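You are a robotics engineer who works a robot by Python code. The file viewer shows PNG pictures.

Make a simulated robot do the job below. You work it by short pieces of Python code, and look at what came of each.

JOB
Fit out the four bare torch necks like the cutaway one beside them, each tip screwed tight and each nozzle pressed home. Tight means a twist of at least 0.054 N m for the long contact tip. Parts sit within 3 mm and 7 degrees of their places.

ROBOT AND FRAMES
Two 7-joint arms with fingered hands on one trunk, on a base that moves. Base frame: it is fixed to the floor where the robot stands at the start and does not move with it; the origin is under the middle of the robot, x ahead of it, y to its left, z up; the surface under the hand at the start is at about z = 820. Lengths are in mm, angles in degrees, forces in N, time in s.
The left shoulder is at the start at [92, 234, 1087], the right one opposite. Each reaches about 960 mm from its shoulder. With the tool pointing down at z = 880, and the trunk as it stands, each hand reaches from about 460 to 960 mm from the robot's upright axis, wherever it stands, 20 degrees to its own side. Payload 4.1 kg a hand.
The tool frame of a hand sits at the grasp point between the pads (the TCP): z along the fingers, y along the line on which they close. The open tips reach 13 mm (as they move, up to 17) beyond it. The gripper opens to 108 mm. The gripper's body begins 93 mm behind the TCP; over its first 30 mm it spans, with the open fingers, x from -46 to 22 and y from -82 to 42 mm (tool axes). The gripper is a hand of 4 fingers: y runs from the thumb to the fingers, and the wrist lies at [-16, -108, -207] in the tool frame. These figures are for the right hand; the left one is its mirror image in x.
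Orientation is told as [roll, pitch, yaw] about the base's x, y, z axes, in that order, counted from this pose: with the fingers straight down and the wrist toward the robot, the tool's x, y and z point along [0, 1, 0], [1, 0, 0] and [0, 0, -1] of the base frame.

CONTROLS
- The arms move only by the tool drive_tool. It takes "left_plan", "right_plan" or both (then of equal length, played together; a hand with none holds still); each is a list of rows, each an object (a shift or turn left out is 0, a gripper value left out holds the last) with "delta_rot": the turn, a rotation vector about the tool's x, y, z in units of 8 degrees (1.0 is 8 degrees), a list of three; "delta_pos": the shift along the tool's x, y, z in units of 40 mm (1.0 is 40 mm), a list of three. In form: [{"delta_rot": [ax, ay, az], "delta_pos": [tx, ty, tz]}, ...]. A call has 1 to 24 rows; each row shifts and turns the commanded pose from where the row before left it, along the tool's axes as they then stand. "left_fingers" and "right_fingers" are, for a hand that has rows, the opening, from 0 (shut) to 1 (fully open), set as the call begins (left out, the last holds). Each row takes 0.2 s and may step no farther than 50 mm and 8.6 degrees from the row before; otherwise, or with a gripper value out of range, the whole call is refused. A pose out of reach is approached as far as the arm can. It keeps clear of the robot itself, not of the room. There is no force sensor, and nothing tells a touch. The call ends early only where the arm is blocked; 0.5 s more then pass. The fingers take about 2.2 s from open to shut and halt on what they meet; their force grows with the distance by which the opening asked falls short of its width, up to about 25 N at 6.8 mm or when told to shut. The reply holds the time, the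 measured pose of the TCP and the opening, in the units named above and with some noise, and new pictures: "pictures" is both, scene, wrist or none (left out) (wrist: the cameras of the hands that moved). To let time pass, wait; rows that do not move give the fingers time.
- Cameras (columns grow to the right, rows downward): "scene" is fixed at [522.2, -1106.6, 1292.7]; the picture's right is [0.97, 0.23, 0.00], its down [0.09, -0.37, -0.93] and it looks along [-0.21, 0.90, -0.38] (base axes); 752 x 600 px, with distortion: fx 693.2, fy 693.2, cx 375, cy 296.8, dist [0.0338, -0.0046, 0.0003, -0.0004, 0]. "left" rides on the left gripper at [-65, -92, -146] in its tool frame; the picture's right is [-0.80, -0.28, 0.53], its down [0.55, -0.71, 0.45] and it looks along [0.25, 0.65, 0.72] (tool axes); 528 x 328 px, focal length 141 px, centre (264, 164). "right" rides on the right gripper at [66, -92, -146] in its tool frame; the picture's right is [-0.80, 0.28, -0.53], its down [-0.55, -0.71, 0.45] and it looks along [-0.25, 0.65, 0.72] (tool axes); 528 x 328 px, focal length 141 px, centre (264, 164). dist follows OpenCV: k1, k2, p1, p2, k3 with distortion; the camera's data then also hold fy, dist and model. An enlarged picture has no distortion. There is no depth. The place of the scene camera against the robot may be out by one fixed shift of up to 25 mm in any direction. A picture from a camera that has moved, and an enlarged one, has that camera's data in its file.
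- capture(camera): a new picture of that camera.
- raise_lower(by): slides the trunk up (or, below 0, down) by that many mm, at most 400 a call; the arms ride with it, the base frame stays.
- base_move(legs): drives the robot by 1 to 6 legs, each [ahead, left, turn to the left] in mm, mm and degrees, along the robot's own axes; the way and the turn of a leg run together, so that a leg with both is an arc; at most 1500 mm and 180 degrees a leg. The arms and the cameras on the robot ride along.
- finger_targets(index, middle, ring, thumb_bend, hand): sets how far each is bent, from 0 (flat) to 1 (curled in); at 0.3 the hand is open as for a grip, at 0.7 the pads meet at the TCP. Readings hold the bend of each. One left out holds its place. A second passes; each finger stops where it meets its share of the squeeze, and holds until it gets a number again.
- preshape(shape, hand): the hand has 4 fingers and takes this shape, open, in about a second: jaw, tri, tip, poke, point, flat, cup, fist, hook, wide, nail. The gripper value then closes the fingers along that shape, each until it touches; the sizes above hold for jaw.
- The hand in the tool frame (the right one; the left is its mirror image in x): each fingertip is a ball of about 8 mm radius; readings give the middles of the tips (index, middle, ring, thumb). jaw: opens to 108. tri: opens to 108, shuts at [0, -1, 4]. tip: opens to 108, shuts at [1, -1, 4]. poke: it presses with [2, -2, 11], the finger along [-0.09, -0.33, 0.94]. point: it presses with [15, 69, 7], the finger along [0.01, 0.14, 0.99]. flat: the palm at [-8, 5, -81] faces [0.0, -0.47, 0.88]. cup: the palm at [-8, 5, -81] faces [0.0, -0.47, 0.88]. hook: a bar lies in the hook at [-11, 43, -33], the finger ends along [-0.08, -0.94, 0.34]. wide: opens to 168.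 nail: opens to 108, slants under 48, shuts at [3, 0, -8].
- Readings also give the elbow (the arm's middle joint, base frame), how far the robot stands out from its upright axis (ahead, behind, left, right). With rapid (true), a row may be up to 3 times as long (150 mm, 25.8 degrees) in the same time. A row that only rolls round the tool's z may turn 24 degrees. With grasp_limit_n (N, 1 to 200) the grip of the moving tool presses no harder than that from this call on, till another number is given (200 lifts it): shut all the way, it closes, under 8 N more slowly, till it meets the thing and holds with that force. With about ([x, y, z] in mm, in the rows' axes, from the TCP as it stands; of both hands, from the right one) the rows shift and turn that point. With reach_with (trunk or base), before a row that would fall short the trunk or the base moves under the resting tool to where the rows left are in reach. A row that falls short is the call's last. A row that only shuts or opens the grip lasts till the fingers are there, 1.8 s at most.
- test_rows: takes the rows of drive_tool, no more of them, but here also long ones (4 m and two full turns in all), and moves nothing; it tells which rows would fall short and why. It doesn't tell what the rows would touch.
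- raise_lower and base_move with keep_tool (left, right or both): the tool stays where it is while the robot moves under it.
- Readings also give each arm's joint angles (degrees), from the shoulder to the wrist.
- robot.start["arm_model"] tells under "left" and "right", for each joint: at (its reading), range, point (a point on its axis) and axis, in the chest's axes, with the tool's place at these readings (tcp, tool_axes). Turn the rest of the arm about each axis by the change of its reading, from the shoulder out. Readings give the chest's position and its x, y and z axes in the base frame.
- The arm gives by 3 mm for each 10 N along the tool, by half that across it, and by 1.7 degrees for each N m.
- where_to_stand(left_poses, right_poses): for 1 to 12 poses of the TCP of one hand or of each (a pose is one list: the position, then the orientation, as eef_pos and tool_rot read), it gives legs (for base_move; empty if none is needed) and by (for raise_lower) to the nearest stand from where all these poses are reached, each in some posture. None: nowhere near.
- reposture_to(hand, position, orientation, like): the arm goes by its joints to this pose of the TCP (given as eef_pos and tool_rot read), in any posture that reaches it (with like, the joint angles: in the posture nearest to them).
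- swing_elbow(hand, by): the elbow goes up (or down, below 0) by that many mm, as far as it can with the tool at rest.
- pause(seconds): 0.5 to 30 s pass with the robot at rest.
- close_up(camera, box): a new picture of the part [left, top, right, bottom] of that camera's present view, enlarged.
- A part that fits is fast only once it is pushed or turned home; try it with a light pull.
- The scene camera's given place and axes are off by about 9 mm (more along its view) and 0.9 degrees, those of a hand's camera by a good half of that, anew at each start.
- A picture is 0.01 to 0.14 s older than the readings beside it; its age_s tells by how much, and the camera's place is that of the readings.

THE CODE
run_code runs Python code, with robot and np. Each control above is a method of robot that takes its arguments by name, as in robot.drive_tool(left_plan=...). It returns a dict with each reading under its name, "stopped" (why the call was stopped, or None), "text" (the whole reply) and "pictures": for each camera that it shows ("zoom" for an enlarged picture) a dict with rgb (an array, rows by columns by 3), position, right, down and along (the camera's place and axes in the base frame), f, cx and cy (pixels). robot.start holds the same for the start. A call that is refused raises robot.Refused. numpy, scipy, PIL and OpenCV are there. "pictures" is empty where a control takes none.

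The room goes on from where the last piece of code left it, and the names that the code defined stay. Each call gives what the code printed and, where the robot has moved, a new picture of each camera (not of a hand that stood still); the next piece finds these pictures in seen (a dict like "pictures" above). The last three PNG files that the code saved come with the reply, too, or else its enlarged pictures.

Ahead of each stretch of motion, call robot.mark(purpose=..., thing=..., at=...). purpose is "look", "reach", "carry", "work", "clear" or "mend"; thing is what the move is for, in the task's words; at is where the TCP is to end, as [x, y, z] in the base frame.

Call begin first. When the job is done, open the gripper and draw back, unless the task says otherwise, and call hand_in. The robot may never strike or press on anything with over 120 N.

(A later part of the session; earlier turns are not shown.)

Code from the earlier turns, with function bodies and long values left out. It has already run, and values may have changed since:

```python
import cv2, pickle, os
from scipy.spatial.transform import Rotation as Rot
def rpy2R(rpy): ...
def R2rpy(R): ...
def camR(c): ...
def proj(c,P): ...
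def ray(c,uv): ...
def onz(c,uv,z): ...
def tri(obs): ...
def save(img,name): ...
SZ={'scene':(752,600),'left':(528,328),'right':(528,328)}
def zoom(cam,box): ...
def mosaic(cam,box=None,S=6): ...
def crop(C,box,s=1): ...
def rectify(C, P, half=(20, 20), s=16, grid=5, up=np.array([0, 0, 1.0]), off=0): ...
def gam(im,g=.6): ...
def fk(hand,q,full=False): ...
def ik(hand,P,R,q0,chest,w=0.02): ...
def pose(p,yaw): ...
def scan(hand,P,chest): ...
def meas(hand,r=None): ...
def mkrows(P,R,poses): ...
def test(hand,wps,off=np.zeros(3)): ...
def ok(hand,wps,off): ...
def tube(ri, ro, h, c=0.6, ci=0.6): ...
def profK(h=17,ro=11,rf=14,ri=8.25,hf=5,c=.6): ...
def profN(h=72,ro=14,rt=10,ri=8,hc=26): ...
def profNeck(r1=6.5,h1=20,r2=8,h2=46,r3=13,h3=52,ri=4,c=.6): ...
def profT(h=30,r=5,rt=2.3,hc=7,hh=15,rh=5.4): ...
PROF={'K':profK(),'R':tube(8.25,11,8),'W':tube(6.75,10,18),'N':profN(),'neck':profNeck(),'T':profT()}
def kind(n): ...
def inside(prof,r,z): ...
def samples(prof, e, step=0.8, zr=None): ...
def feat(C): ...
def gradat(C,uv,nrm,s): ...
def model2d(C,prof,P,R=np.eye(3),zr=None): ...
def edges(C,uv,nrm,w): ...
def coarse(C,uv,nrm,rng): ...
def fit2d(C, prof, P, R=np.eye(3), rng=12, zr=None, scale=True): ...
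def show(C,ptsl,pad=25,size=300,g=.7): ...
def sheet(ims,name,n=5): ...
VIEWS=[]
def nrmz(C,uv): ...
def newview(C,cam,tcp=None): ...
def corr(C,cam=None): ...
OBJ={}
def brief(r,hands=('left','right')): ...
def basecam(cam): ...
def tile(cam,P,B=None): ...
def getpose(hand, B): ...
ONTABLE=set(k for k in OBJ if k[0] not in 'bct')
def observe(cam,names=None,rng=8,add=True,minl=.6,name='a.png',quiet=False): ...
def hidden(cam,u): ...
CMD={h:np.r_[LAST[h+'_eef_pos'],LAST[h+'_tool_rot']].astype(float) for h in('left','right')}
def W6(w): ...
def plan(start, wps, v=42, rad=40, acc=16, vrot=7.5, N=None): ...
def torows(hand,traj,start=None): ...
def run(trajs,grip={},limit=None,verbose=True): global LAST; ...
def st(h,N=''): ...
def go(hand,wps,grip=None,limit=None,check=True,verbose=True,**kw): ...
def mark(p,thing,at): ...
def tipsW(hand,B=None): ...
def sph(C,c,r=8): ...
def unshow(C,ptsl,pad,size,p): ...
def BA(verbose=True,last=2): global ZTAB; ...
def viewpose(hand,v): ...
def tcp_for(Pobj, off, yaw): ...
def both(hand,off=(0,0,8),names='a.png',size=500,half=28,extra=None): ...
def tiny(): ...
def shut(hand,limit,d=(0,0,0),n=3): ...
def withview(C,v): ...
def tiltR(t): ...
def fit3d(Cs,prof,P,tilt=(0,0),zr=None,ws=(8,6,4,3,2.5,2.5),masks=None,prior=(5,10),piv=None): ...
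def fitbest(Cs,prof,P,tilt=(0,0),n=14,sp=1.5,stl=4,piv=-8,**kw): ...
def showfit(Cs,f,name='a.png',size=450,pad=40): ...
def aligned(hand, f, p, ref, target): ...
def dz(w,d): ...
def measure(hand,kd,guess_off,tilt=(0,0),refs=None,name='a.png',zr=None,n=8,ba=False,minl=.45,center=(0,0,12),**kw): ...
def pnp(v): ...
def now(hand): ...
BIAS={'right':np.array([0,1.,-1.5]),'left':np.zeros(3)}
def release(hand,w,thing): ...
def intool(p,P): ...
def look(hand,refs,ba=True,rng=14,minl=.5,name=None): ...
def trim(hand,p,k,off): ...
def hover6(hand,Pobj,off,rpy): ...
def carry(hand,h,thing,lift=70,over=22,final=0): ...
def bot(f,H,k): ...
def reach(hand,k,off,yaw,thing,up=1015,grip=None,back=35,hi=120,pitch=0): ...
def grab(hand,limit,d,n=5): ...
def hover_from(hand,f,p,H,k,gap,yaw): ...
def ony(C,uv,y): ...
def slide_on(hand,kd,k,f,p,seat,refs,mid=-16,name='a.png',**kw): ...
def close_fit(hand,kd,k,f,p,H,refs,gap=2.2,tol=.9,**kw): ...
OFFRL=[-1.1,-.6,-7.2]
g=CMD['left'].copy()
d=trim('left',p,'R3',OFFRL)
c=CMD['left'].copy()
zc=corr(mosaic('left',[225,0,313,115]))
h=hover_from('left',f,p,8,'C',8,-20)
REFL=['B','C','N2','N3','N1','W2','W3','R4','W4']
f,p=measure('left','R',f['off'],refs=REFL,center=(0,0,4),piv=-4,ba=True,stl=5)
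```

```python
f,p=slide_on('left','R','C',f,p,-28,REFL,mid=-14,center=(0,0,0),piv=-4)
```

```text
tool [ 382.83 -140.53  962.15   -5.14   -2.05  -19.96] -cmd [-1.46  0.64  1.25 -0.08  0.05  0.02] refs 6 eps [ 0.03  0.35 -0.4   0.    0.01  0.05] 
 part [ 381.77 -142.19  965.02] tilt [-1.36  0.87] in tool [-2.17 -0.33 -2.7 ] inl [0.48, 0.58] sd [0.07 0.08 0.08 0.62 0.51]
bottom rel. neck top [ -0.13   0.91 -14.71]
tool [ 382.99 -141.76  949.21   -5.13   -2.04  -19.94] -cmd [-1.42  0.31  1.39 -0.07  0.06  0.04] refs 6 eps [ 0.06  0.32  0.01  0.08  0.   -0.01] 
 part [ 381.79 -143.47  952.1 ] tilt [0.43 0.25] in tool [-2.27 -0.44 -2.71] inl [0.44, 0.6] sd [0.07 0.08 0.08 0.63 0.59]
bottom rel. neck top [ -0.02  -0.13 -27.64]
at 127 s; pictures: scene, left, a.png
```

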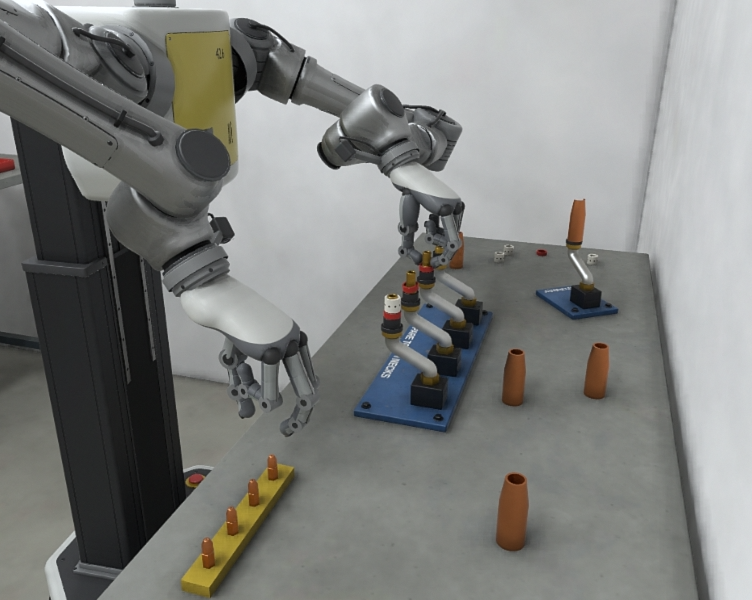

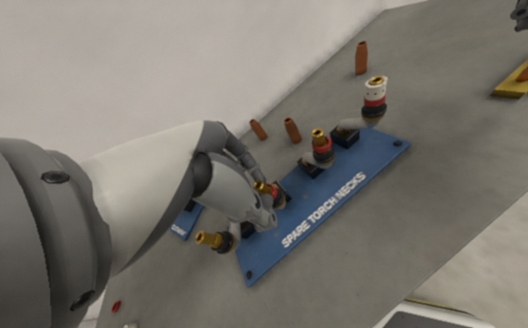

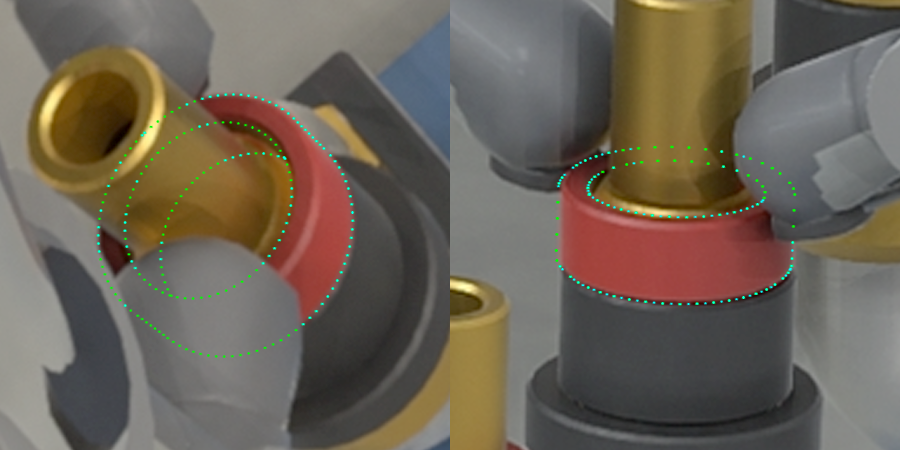

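```python
release('left',31,'red ring')
c=CMD['left'].copy();BIAS['left']=np.array([-1.5,.4,1.3])
g=hover6('left',OBJ['R4'],OFFRL,[0,-1.5,-22]);mark('reach','red ring',g)
go('left',[np.r_[c[:2],1025,c[3:]],[440,110,1025,0,-1.5,-22],dz(g,110)-[15,35,0,0,0,0],dz(g,30),dz(g,1.2)],rad=[40,100,70,15,0],v=[28,42,42,36,10],grip=34/108)
p=look('left',['R4','W4','W2','W3']);d=trim('left',p,'R4',OFFRL)
Cs=both('left',off=(0,0,-5),half=45)
```

```text
[left t=133.6 n=20] at [557.9 346.6 822.   -0.2  -1.5 -21.8] err [-2.06 -1.67  0.36 -0.2   0.    0.2 ] w=33.8 tips=[[-1.1, 24.8, -7.6], [9.6, -4.0, -50.2], [26.8, -7.1, -60.2], [1.5, -24.4, -9.0]] elbow=[139.7, 513.7, 1110.3]
left R4:0.87(-4.4,-6.8) W4:0.60(-3.1,-4.1) W2:0.99(-11.5,-11.4)X W3:1.00(-8.2,-10.9)
tool [557.37 346.35 821.07  -0.05  -1.5  -21.9 ] -cmd [-2.59 -1.92 -0.57 -0.05 -0.    0.1 ] eps [-1.04  0.26 -0.59  0.01 -0.01 -0.01]
R4 in tool [ 1.33 -0.17 -7.97] trim [1.28 2.1  0.78]
at 134 s; pictures: scene, left, a.png
```

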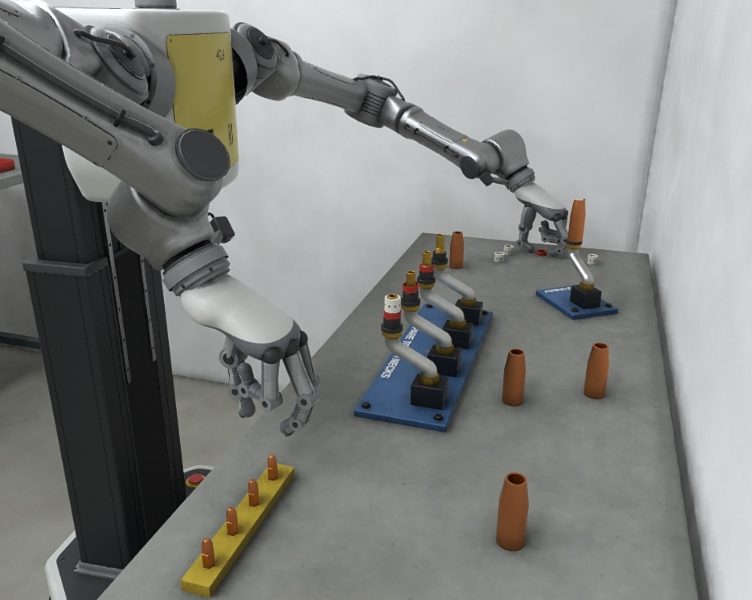

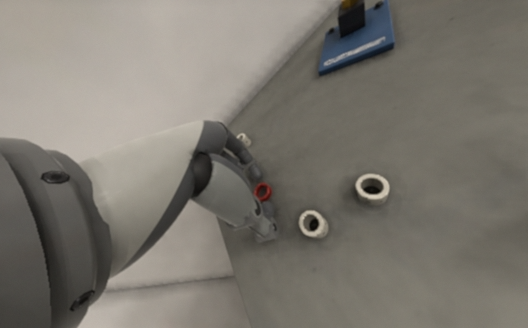

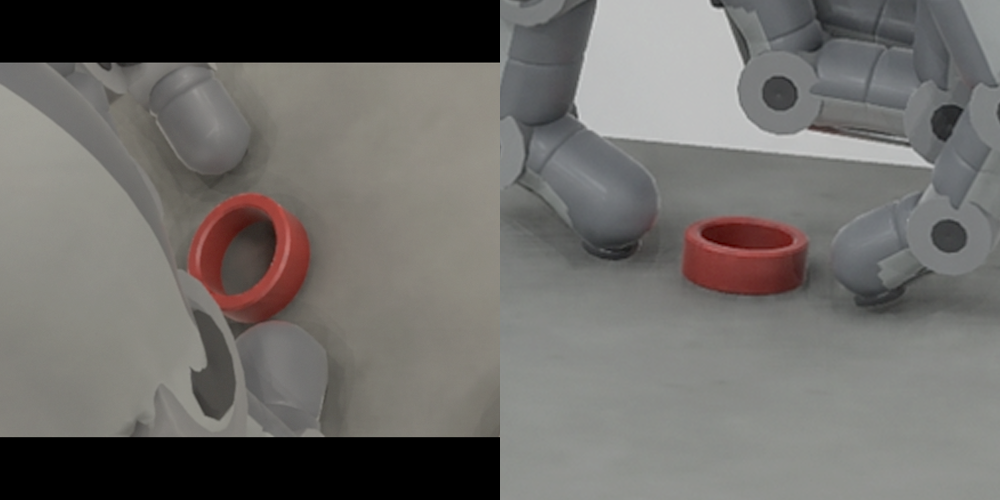

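```python
d[2]=.2
shut('left',5,d,n=7);ONTABLE.discard('R4')
mark('carry','red ring',OBJ['D']+[0,0,-24])
c=CMD['left'].copy()
go('left',[dz(c,16),dz(c,75)+[-25,-45,0,0,0,0]],v=[8,22],rad=8)
f,p=measure('left','R',[-1,-1,-4],refs=['W4','W2','W3','N4'],center=(0,0,-4),piv=-4,stl=7,n=12)
```

```text
[left t=135.5 n=7] at [559.2 349.7 823.8  -0.1  -1.5 -21.8] err [-2.04 -0.67  1.96 -0.1   0.    0.2 ] w=14.9 tips=[[-3.9, 14.9, -7.0], [9.4, -3.5, -59.2], [27.9, -6.3, -68.3], [-1.1, -16.3, -8.8]] elbow=[142.2, 516.7, 1110.7]
[left t=137.2 n=6] at [534.  304.3 898.7  -0.1  -1.5 -21.8] err [-2.24 -1.07  1.86 -0.1   0.    0.2 ] w=13.3 tips=[[-2.5, 15.3, -8.0], [9.1, -2.0, -61.2], [26.9, -5.5, -69.3], [-1.2, -14.6, -9.1]] elbow=[133.6, 528.9, 1139.9]
tool [533.92 304.62 897.86   0.01  -1.48 -21.96] -cmd [-2.32 -0.76  1.01  0.01  0.02  0.04] refs 2 eps [-1.19  0.05 -0.2   0.01  0.02 -0.03] 
 part [532.75 302.5  900.45] tilt [ 3.45 -2.9 ] in tool [-2.4  -0.23 -2.6 ] inl [0.54, 0.78] sd [0.09 0.09 0.07 0.52 0.55]
at 137 s; pictures: scene, left, a.png
```

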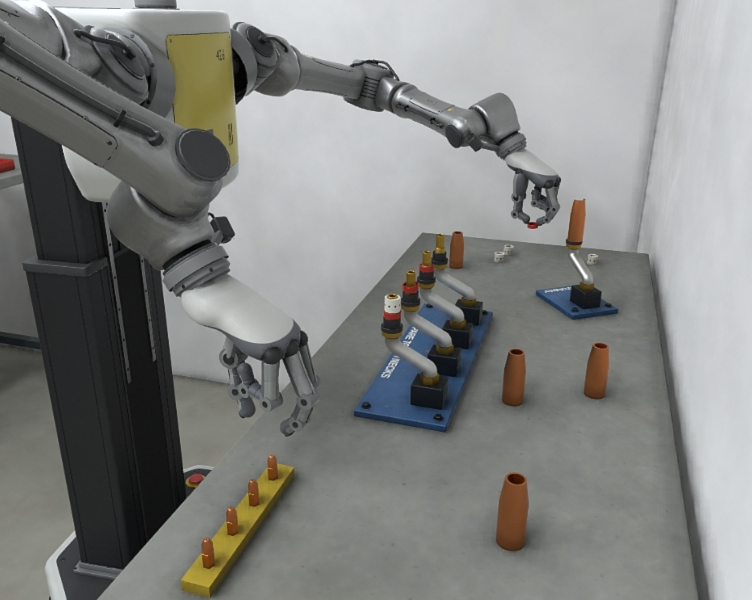

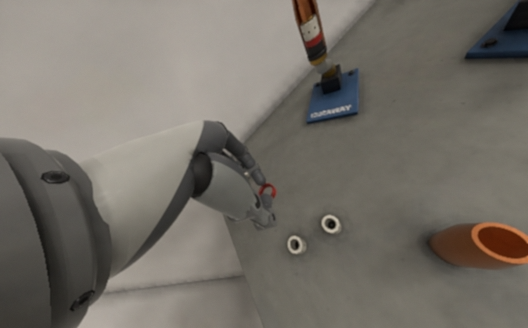

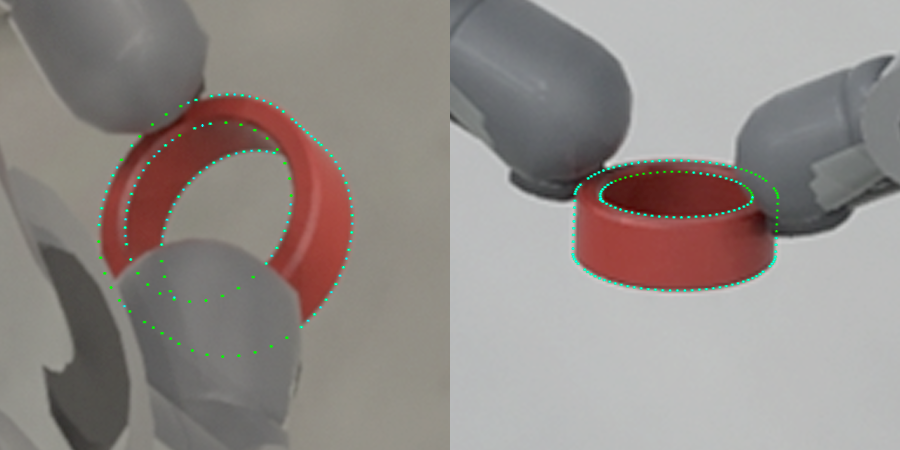

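```python
h=hover_from('left',f,p,8,'D',7,-20)
go('left',[[470,170,1000,h[3],h[4],-20],np.r_[h[0]+15,h[1]+50,1015,h[3:]],dz(h,18),h],rad=[90,45,15,0],v=[38,38,30,12])
REFL=['B','C','D','N2','N3','N1','W2','W3','W4']
f,p=measure('left','R',f['off'],refs=REFL,center=(0,0,4),piv=-4,ba=True,stl=5);b=bot(f,8,'D')
assert min(f['inl'])>.4 and np.linalg.norm(f['tilt'])<6 and np.hypot(*b[:2])<4
f,p=slide_on('left','R','D',f,p,-28,REFL,mid=-14,center=(0,0,0),piv=-4)
```

```text
[left t=141.2 n=14] at [391.6 -53.  984.7  -4.3  -0.1 -19.9] err [-0.34 -0.76  1.99 -0.02 -0.02  0.1 ] w=12.3 tips=[[-2.4, 13.7, -7.5], [8.6, -3.3, -58.1], [26.8, -7.4, -66.3], [-1.2, -14.6, -9.1]] elbow=[299.1, 343.2, 1094.8]
left B:0.64(3.8,-0.8) C:0.63(2.6,-0.0) D:0.54(1.2,1.4) N2:0.89(1.6,-1.0) N3:0.91(1.2,-0.7) N1:0.89(2.7,-2.0) W2:1.00(-0.5,1.1) W3:0.96(-0.7,1.4) W4:0.85(-0.5,0.0)
tool [391.42 -53.05 984.23  -4.16  -0.17 -19.82] -cmd [-0.51 -0.8   1.52  0.12 -0.09  0.18] refs 9 eps [ 0.52  0.09 -0.3   0.    0.01  0.03] 
 part [390.49 -55.28 986.66] tilt [1.76 0.78] in tool [-2.58 -0.12 -2.25] inl [0.56, 0.69] sd [0.07 0.08 0.06 0.43 0.49]
bottom rel. neck top [ 0.94 -1.23  6.89]
tool [390.11 -51.31 963.39  -5.39  -1.44 -19.85] -cmd [-0.81 -0.47  1.62  0.27 -0.02  0.13] refs 8 eps [-0.14 -0.09  1.05  0.01 -0.01 -0.07] 
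 part [389.06 -53.41 965.81] tilt [-1.01  1.1 ] in tool [-2.55 -0.22 -2.2 ] inl [0.51, 0.63] sd [0.07 0.09 0.08 0.62 0.53]
bottom rel. neck top [ -0.54   0.25 -13.96]
tool [391.65 -51.13 949.28  -5.39  -1.44 -19.87] -cmd [ 0.19 -0.04  1.36  0.27 -0.03  0.11] refs 8 eps [ 0.29 -0.28 -0.    0.01 -0.1  -0.03] 
 part [389.79 -53.49 951.73] tilt [-1.15  0.59] in tool [-3.08 -0.88 -2.2 ] inl [0.44, 0.62] sd [0.07 0.09 0.09 0.67 0.59]
bottom rel. neck top [  0.26   0.14 -28.04]
at 144 s; pictures: scene, left, a.png
```

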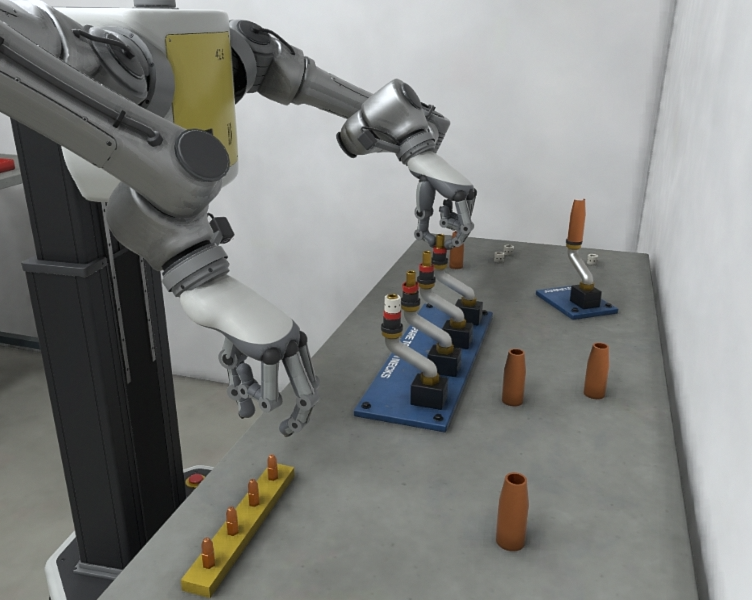

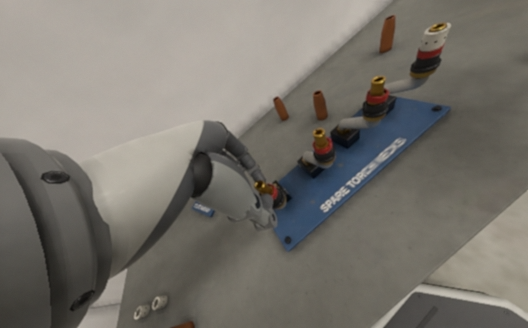

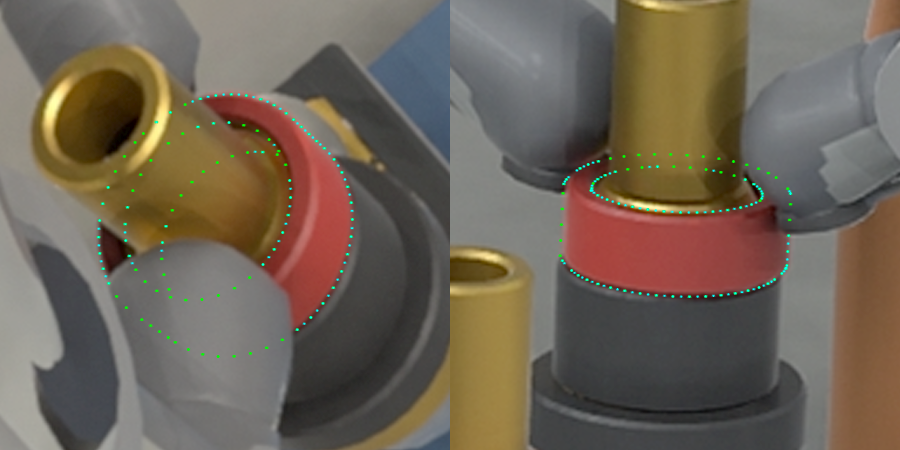

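```python
v=observe('left',REFL,rng=10,name=None,minl=.45,add=False,quiet=True);pnp(v)
cB=OBJ['B']-[0,0,18];Cs=[withview(tile('left',cB),v),tile('scene',cB)]
fb=fitbest(Cs,PROF['R'],OBJ['B']-[0,0,15],n=14,stl=8,piv=-4);showfit(Cs,fb);print(fb['P']-OBJ['B'],fb['tilt'],fb['inl'])
```

```text
[ -0.79  -0.93 -17.04] [ 8.96 -6.24] [0.68, 0.7]
at 144 s; pictures: a.png
```

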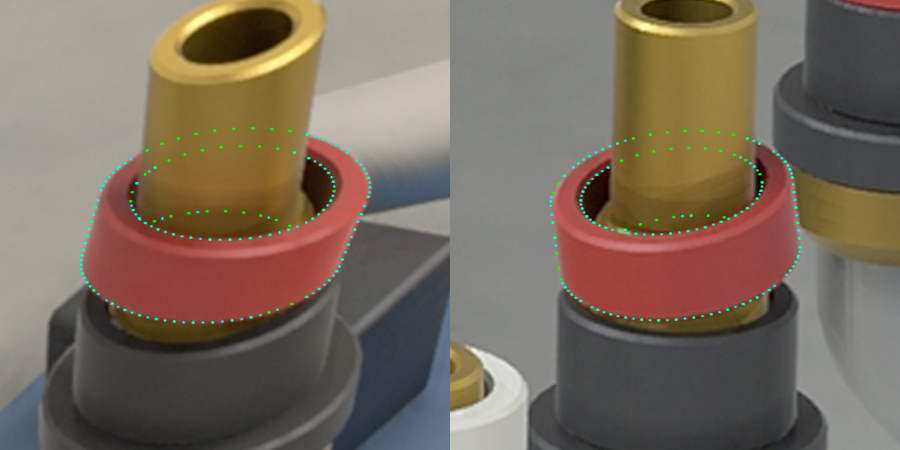

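```python
release('left',31,'red ring')
c=CMD['left'].copy();BIAS['left']=np.array([-1.7,-.4,1.2])
go('left',[np.r_[c[:2],1005,c[3:]],[c[0]+15,c[1]+85,1005,0,0,-18]],rad=28,v=[30,40],verbose=False)
OFFWL=[.6,-.3,-2.5]
g=hover6('left',OBJ['W2'],OFFWL,[0,0,-15]);mark('reach','white gas diffuser',g)
LAST=robot.preshape(shape='tri',hand='left')
go('left',[dz(g,140)-[10,60,0,0,0,0],dz(g,50),g],rad=[70,25,0],v=[42,36,18],grip=38/108)
p=look('left',['W2','W3','W4','N4']);d=trim('left',p,'W2',OFFWL)
Cs=both('left',half=34)
```

```text
[left t=151.1 n=12] at [472.4 281.1 835.5   0.    0.  -15. ] err [-1.03 -0.75  0.15  0.    0.    0.  ] w=37.0 tips=[[-9.1, 26.9, 3.7], [9.3, 27.2, 3.9], [26.8, -8.2, -60.0], [1.8, -26.9, 2.9]] elbow=[105.7, 531.4, 1106.1]
left W2:0.94(-5.7,1.4) W3:0.06(17.8,1.6)X W4:0.11(3.8,17.0)X N4:0.78(-17.1,1.8)X
tool [472.5  281.44 834.71   0.05   0.04 -15.08] -cmd [-0.92 -0.41 -0.64  0.05  0.04 -0.08] eps [-0.31 -0.75 -0.43  0.   -0.    0.  ]
W2 in tool [ 0.6  -0.97 -4.33] trim [-0.65  0.17  1.83]
at 151 s; pictures: scene, left, a.png
```

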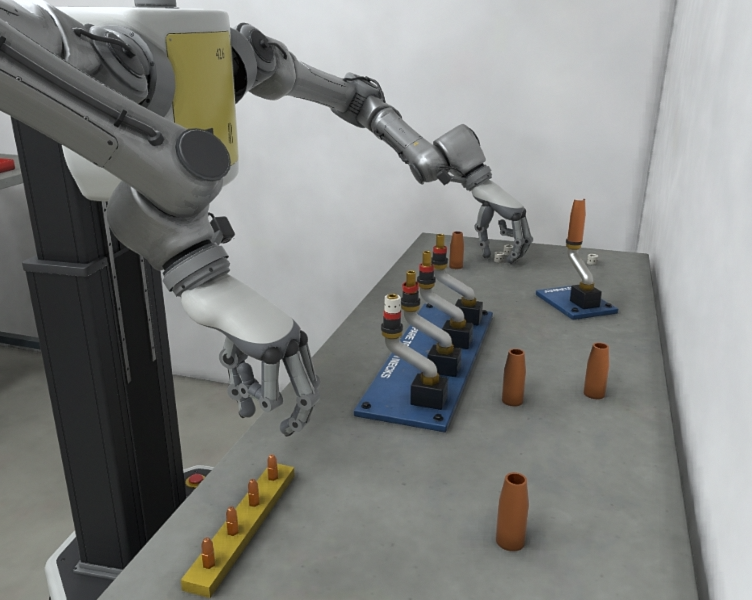

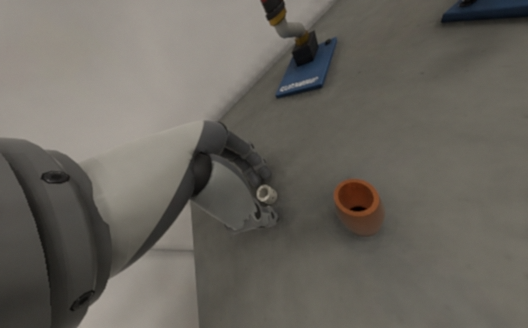

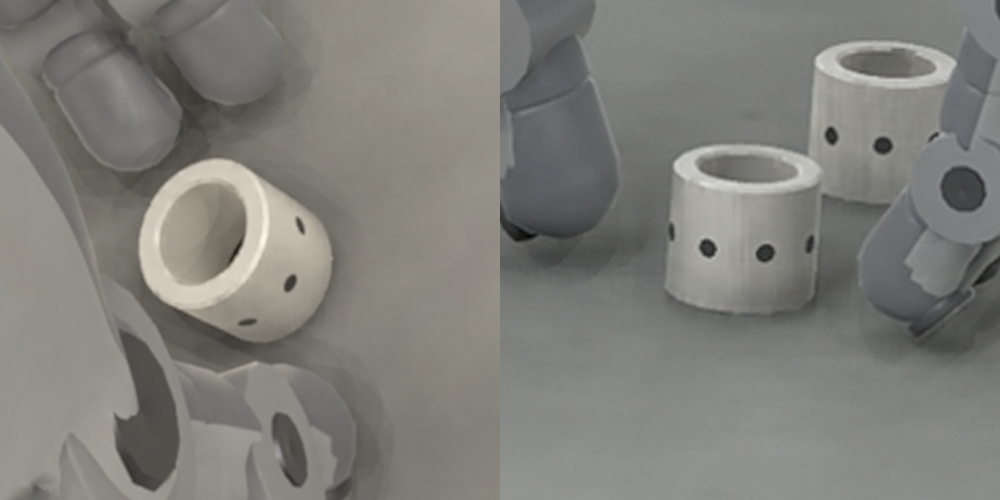

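```python
grab('left',10,d*[1,1,.8],n=6);ONTABLE.discard('W2')
def carryL(k,H,off,rpy,thing,final,lift=100,gap=6):
    h=hover6('left',OBJ[k]+[0,0,H+gap],off,rpy);mark('carry',thing,dz(h,final));c=CMD['left'].copy()
    go('left',[dz(c,lift),np.r_[440,90,h[2]+45,rpy],np.r_[h[0]+10,h[1]+45,h[2]+35,rpy],dz(h,20),h],rad=[70,90,40,14,0],v=[35,42,42,32,12])
carryL('B',18,[.6,0,-3],[0,-3.3,-25],'white gas diffuser',-26)
REFL=['B','C','D','N2','N3','N1','W3','W4']
f,p=measure('left','W',[.6,0,-3],refs=REFL,ba=True,n=12);b=bot(f,18,'B')
```

```text
[left t=152.8 n=6] at [471.2 280.6 836.4   0.    0.  -15. ] err [-1.58 -1.42 -0.41  0.    0.    0.  ] w=14.2 tips=[[-9.4, 14.0, 4.7], [9.2, 15.9, 4.4], [27.6, -7.7, -63.2], [-0.1, -12.5, 3.6]] elbow=[102.5, 533.1, 1106.9]
[left t=157.8 n=19] at [ 375.  -230.7  992.3   -0.2   -3.5  -24.8] err [-0.76  2.41  0.7  -0.2  -0.2   0.2 ] w=10.7 tips=[[-9.3, 12.7, 2.9], [10.1, 13.9, 4.3], [27.9, -4.0, -71.5], [-0.3, -13.5, 2.7]] elbow=[341.0, 160.0, 1118.5]
left B:0.45(-1.6,3.5)X C:0.67(-0.7,3.3) D:0.60(0.1,1.9) N2:0.90(-0.8,2.4) N3:0.23(-8.4,12.9)X N1:0.88(-1.2,2.8) W4:0.98(0.6,0.7)
tool [ 375.87 -231.41  992.29   -0.01   -3.49  -24.91] -cmd [ 0.11  1.7   0.69 -0.01 -0.19  0.09] refs 5 eps [-0.13 -0.73  0.53  0.   -0.01 -0.  ] 
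 part [ 377.95 -230.89  994.94] tilt [-1.15 -2.78] in tool [ 1.35  1.83 -2.55] inl [0.56, 0.6] sd [0.09 0.11 0.07 0.54 0.48]
bottom rel. neck top [4.64 1.59 5.19]
at 158 s; pictures: scene, left, a.png
```

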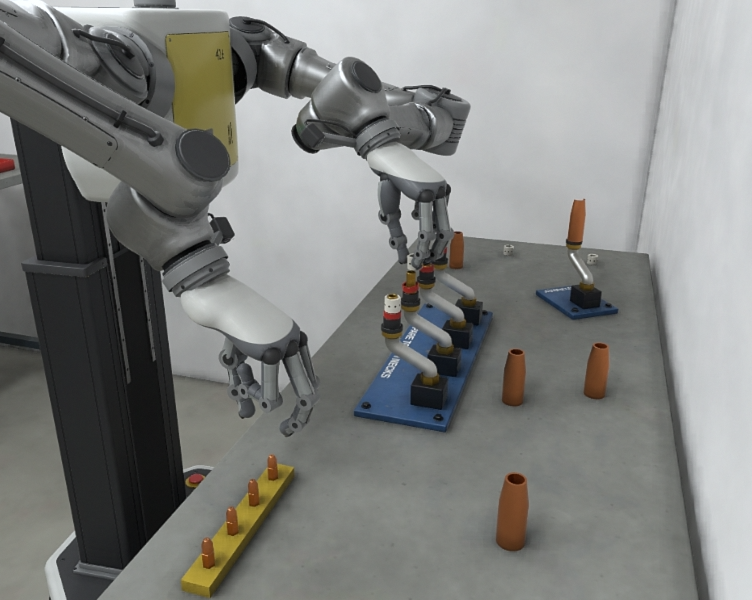

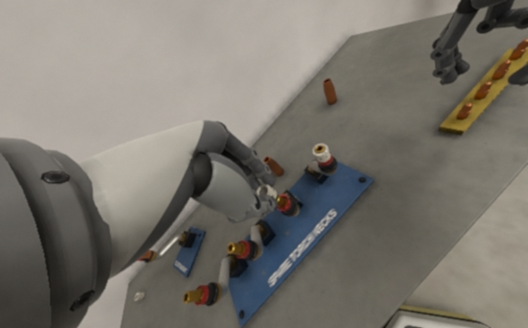

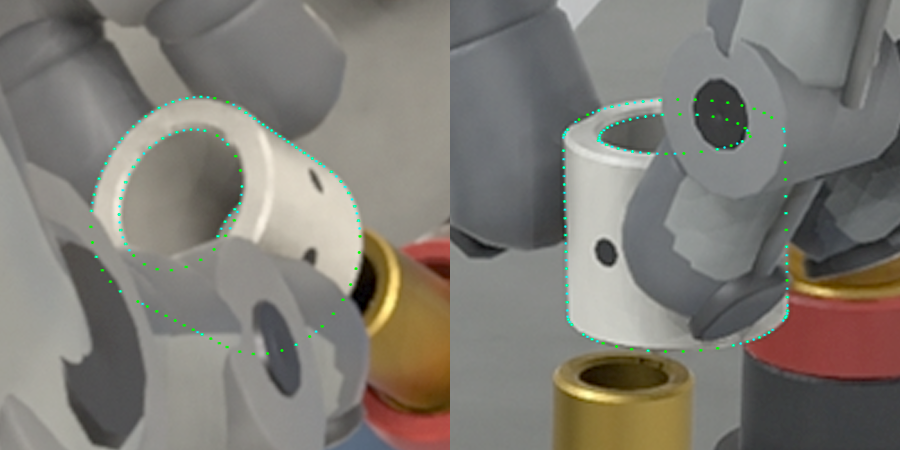

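```python
_samples=samples
def samples(prof,e,step=.8,zr=None):
    X,T,ID=_samples(prof,e,step if zr is None else min(step,.6))
    if zr is not None:
        m=np.zeros(len(X),bool)
        for a,b in (zr if np.iterable(zr[0]) else [zr]): m|=(X[:,2]>=a)&(X[:,2]<=b)
        X,T,ID=X[m],T[m],ID[m]
    return X,T,ID
ZR={'A':[(-1.2,1),(-53,-48.5)],'B':[(-12,1),(-53,-48.5)],'C':[(-15,1),(-53,-48.5)],'D':[(-15,1),(-53,-48.5)]}
def observe(cam,names=None,rng=8,add=True,minl=.6,name='a.png',quiet=False):
    B=basecam(cam);W,H=SZ[cam];tiles=[];ims=[]
    v=dict(cam=cam,pos=B['raw']['position'],R=B['raw']['R'],tcp=getpose(cam,B)[0] if cam!='scene' else None,obs={});txt=[]
    for k in (names or sorted(ONTABLE)):
        P=OBJ[k];pr=PROF[kind(k)]
        if (P-B['position'])@B['along']<60: continue
        u=proj(B,P)
        if not(4<u[0]<W-4 and 4<u[1]<H-4): continue
        C=None
        for t in tiles:
            uv=model2d(t,pr,P)[1]
            if uv.min()>10 and uv[:,0].max()<W-10 and uv[:,1].max()<H-10: C=t;break
        if C is None:
            C=tile(cam,P+[0,0,max(min(p[1] for p in pr)/2,-24)],B);tiles.append(C)
        f=fit2d(C,pr,P,rng=rng,zr=ZR.get(k),scale=k not in ZR);d=f['uv']-proj(C,P);good=f['inl']>minl and np.linalg.norm(d)<rng+2
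        txt.append(f"{k}:{f['inl']:.2f}({d[0]:.1f},{d[1]:.1f}){'' if good else 'X'}")
        im=show(C,[f['pts']],pad=8,size=150);cv2.putText(im,k+('' if good else ' X'),(2,12),0,.45,(255,255,0),1);ims.append(im)
        if good: v['obs'][k]=nrmz(C,f['uv'])+((.5 if f['inl']>.75 else 1.)*(2 if k[0]=='T' else 1),)
    if add and v['obs']: VIEWS.append(v)
    if not quiet: print(cam,' '.join(txt))
    if name and ims: sheet(ims,name,10)
    return v
REFL=['A','B','C','D','N2','N1','W4']
f,p,b=close_fit('left','W','B',f,p,18,REFL)
v=observe('left',REFL,name='b.png',add=False,minl=.45)
```

```text
tool [ 372.18 -235.32  989.24    0.23   -0.46  -24.89] -cmd [ 0.31 -0.31  0.51  0.36 -0.17  0.11] refs 6 eps [ 0.17  0.19  0.03  0.03 -0.03 -0.07] 
 part [ 374.42 -234.87  991.99] tilt [0.78 1.81] in tool [ 1.36  1.87 -2.73] inl [0.58, 0.54] sd [0.1  0.09 0.06 0.48 0.66]
bottom rel. neck top [-0.33 -1.79  2.23]
tool [ 372.72 -233.49  989.39    0.21   -0.46  -24.88] -cmd [ 0.52 -0.27  1.29  0.35 -0.16  0.12] refs 6 eps [ 0.07  0.37 -0.97 -0.03 -0.05  0.02] 
 part [ 374.82 -232.95  991.95] tilt [ 0.39 -0.22] in tool [ 1.38  1.7  -2.54] inl [0.51, 0.59] sd [0.09 0.11 0.07 0.54 0.5 ]
bottom rel. neck top [0.71 0.01 2.18]
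left A:0.94(0.3,-3.6) B:0.42(-0.7,-2.6)X C:0.92(-2.1,-1.2) D:0.84(-3.3,-0.5) N2:0.83(-0.3,-1.3) N1:0.83(0.7,-2.3) W4:0.99(-1.6,-0.3)
at 160 s; pictures: scene, left, a.png, b.png
```

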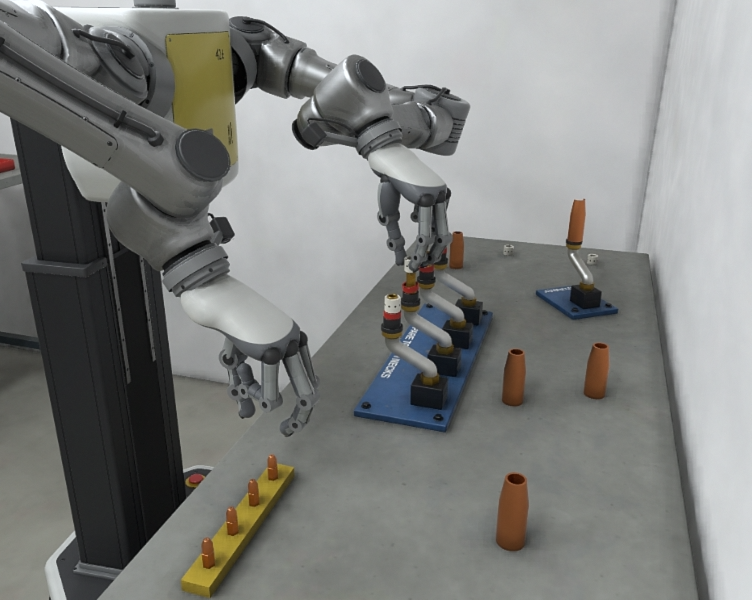

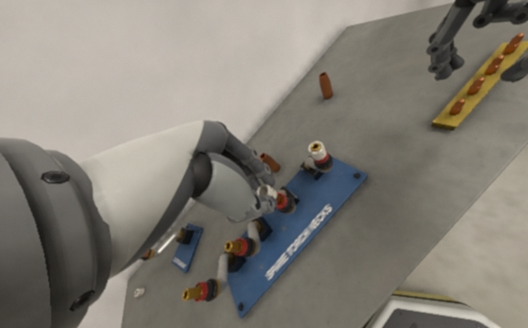

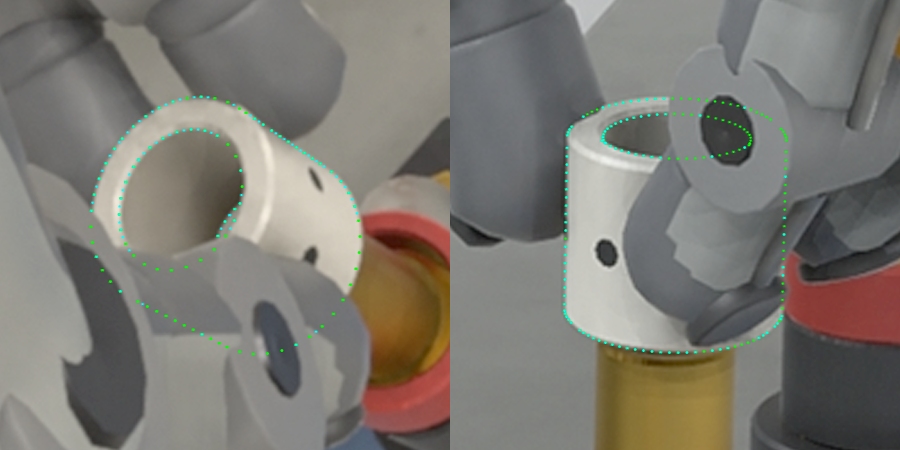

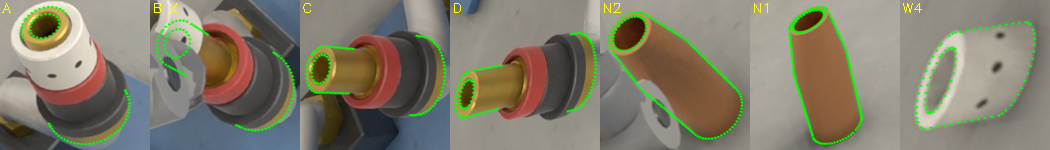

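```python
a=CMD['left'].copy();a[:3]-=b
go('left',[dz(a,.5),dz(a,-3),dz(a,-13),dz(a,-20.3)],v=[2,2.5,7,3.5],rad=.5,verbose=False)
f,p=measure('left','W',f['off'],refs=REFL,n=4);b=bot(f,18,'B')
save(gam(tile('scene',OBJ['B']-[0,0,20])['rgb'][130:470,200:550],.7),'b.png')
```

```text
tool [ 372.71 -232.68  966.72    0.23   -0.47  -24.9 ] -cmd [ 1.22  0.55  1.1   0.36 -0.17  0.09] refs 7 eps [-0.15  0.47 -0.09 -0.03  0.01  0.06] 
 part [ 374.61 -232.3   969.75] tilt [-1.51  0.06] in tool [ 1.15  1.58 -3.01] inl [0.43, 0.63] sd [0.09 0.1  0.08 0.54 0.54]
bottom rel. neck top [  0.41   0.06 -20.01]
at 162 s; pictures: scene, left, a.png, b.png
```

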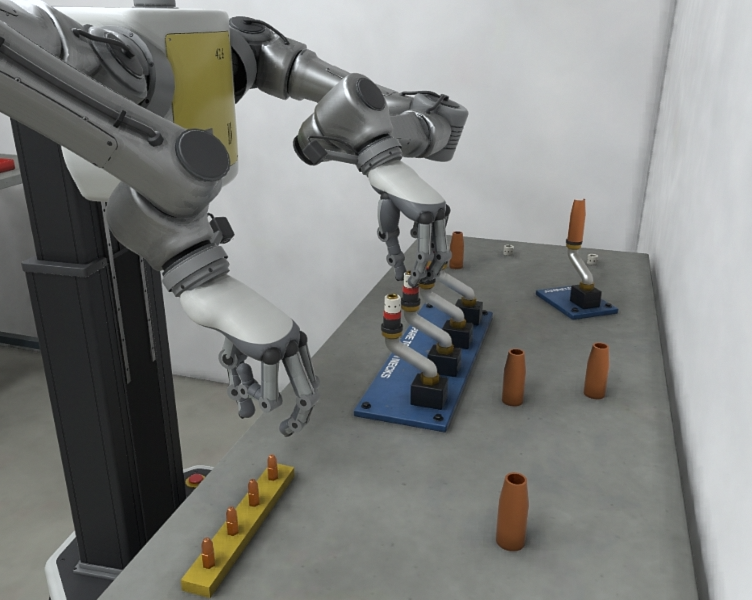

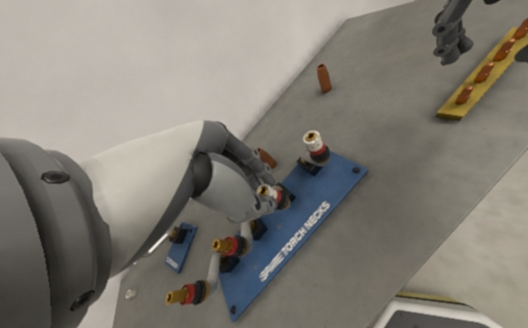

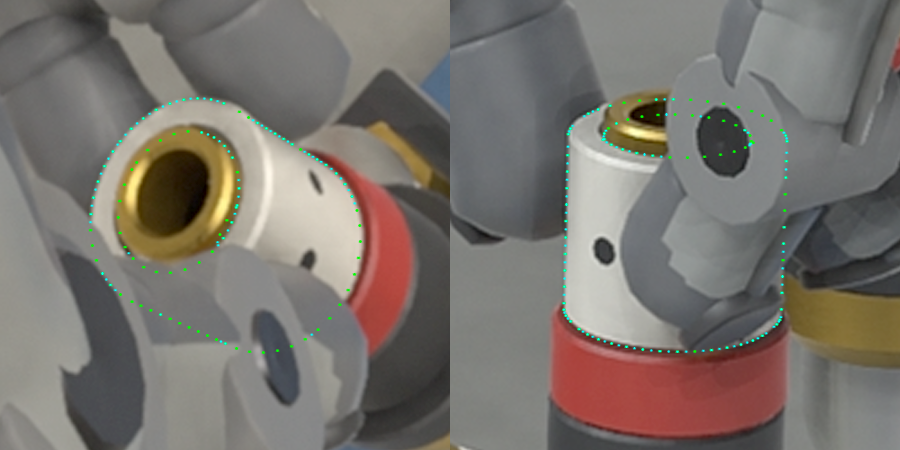

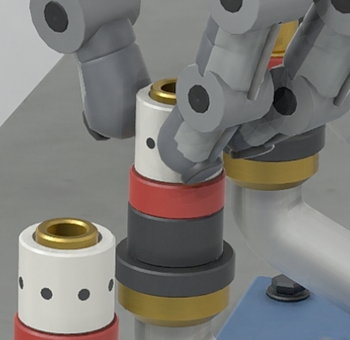

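```python
ZR['B']=ZR['A'];BIAS['left']=np.array([-.8,0,.5]);OFFWL=[.8,.3,-2.5]
def reachL(k,off,yaw,thing,up=1025,grip=None,via=(440,110)):
    c=CMD['left'].copy();g=hover6('left',OBJ[k],off,[0,0,yaw]);mark('reach',thing,g);u=g[:2]-via;u/=np.linalg.norm(u)
    go('left',[np.r_[c[:2],up,c[3:]],[via[0],via[1],up+5,0,0,yaw],np.r_[g[:2]-35*u,g[2]+125,g[3:]],dz(g,45),g],rad=[35,100,70,22,0],v=[28,42,42,36,18],grip=grip)
release('left',38,'white gas diffuser')
reachL('W3',OFFWL,-15,'white gas diffuser')
p=look('left',['W3','W4','N4'],rng=20);d=trim('left',p,'W3',OFFWL)
assert np.linalg.norm(d)<3.2 and 'W3' in VIEWS[-1]['obs']
grab('left',10,d,n=6);ONTABLE.discard('W3')
carryL('C',18,[1,1,-2.6],[0,-1.5,-18],'white gas diffuser',-26)
f,p=measure('left','W',[1,1,-2.6],refs=REFL,ba=True,n=12);b=bot(f,18,'C')
```

```text
[left t=168.6 n=21] at [486.7 331.7 836.4  -0.1   0.  -14.8] err [-1.7  -0.95  0.33 -0.1   0.    0.2 ] w=38.5 tips=[[-9.6, 27.2, 4.4], [8.4, 27.2, 3.9], [26.9, -7.6, -60.8], [2.6, -26.7, 3.4]] elbow=[92.9, 539.4, 1116.9]
left W3:0.95(-2.7,-1.7) W4:0.67(-1.0,0.2) N4:0.31(-29.2,-1.1)X
tool [487.23 332.31 835.25   0.08  -0.04 -14.9 ] -cmd [-1.17 -0.35 -0.81  0.08 -0.04  0.1 ] eps [-0.48 -0.18 -0.19 -0.   -0.04 -0.01]
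W3 in tool [ 1.25  0.66 -3.83] trim [0.46 0.35 1.33]
[left t=170.3 n=6] at [488.3 332.1 837.8  -0.1   0.  -14.8] err [-0.56 -0.9   0.4  -0.1   0.    0.2 ] w=12.1 tips=[[-8.7, 7.7, 3.8], [9.5, 12.8, 5.5], [27.1, -6.7, -61.6], [0.4, -17.2, 3.1]] elbow=[92.9, 539.4, 1116.9]
[left t=174.5 n=18] at [ 380.8 -147.4  992.7   -0.2   -1.6  -18.1] err [-0.68 -3.44  0.04 -0.2  -0.1  -0.1 ] w=13.2 tips=[[-9.2, 7.3, 2.9], [8.7, 11.6, 3.8], [26.3, -4.1, -71.5], [0.8, -17.0, 2.7]] elbow=[347.1, 235.3, 1127.4]
left A:0.92(9.3,-3.8) B:0.92(7.2,-1.8) C:0.45(6.3,-1.2) D:0.92(4.9,0.4) N2:0.89(4.0,-1.7) N1:0.88(4.9,-3.9) W4:0.98(2.8,0.3)
tool [ 381.1  -147.15  993.68   -0.09   -1.43  -18.16] -cmd [-0.38 -3.19  1.02 -0.09  0.07 -0.16] refs 7 eps [ 0.9   0.97  0.04  0.06 -0.02  0.01] 
 part [ 380.93 -142.01  995.84] tilt [-6.63 -0.1 ] in tool [ 4.83 -1.71 -2.21] inl [0.42, 0.38] sd [0.12 0.12 0.09 0.67 0.61]
bottom rel. neck top [-0.86 -0.74  6.22]
at 175 s; pictures: scene, left, a.png
```

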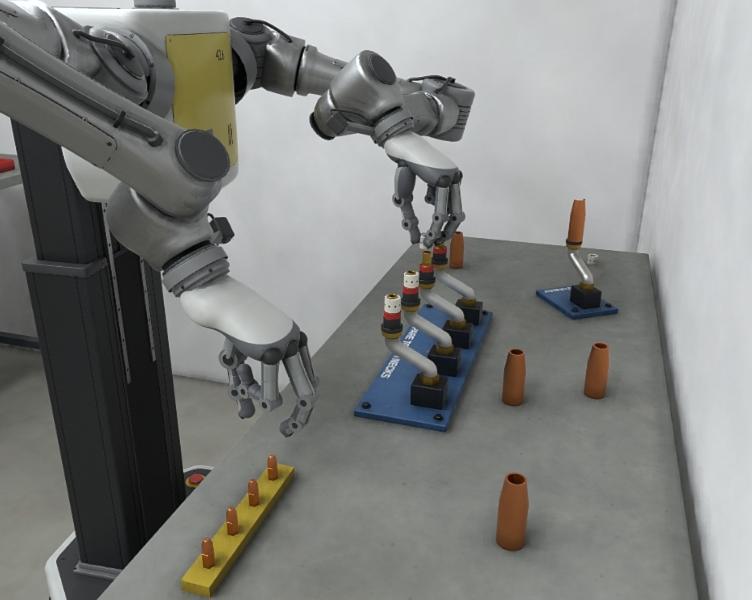

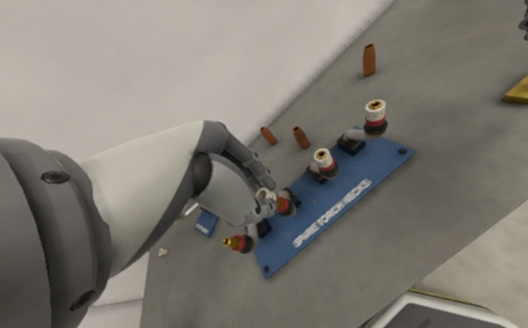

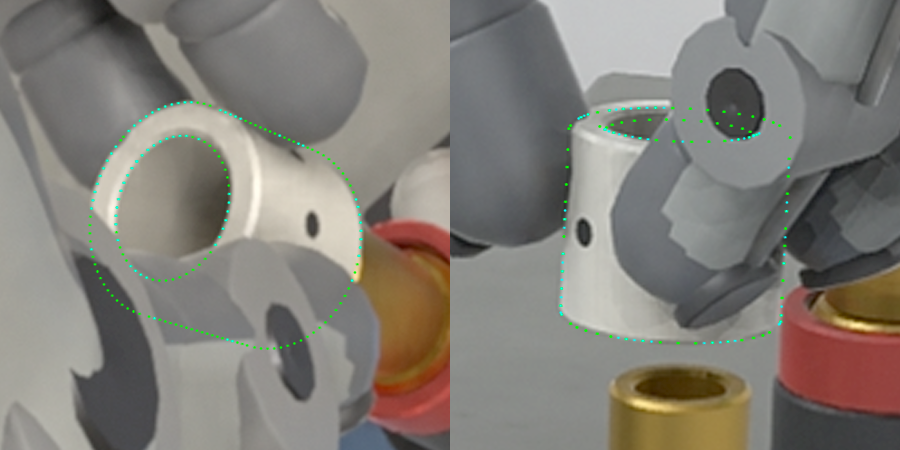

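```python
Cs=f['Cs'];f2=fitbest(Cs,PROF['W'],f['P'],f['tilt'],n=40,sp=1.5,stl=4);print(f2['P'],f2['tilt'],f2['inl'],f2['n'],f['n'])
f2=fitbest(Cs,PROF['W'],f2['P'],f2['tilt'],n=15,sp=.5,stl=2);print(f2['P'],f2['tilt'],f2['inl'],f2['n'])
showfit(Cs,f2);b=bot(f2,18,'C')
```

```text
[ 380.82 -142.23  996.15] [-3.99  1.02] [0.47, 0.43] 153 135
[ 380.81 -142.23  996.15] [-4.02  1.01] [0.48, 0.42] 153
bottom rel. neck top [-1.32 -0.14  6.46]
at 175 s; pictures: a.png
```

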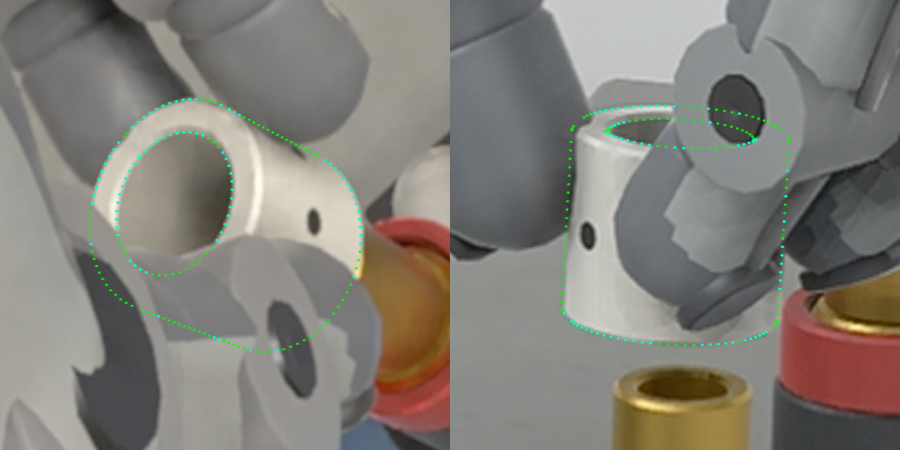

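```python
def yawed(a,piv,dy):
    Z=Rot.from_euler('z',dy,degrees=True).as_matrix();return np.r_[piv+Z@(a[:3]-piv),R2rpy(Z@rpy2R(a[3:]))]
f2['off']=intool(p,f2['P'])
a=aligned('left',f2,p,[0,0,-18],OBJ['C']);a=yawed(a,OBJ['C']+(CMD['left']-p)[:3],20)
go('left',[dz(a,4)],v=30,verbose=False)
f,p=measure('left','W',f2['off'],refs=REFL,n=20,sp=1);b=bot(f,18,'C')
```

```text
tool [ 383.32 -145.56  990.21    4.53   -1.11    1.98] -cmd [-0.81 -1.06  0.3   0.39  0.1   0.08] refs 5 eps [ 0.91 -0.08  0.3   0.03 -0.   -0.01] 
 part [ 381.43 -141.36  992.88] tilt [ 1.65 -0.38] in tool [ 4.46 -1.69 -2.36] inl [0.45, 0.56] sd [0.12 0.11 0.07 0.42 0.67]
bottom rel. neck top [-0.27  2.51  3.15]
at 177 s; pictures: scene, left, a.png
```

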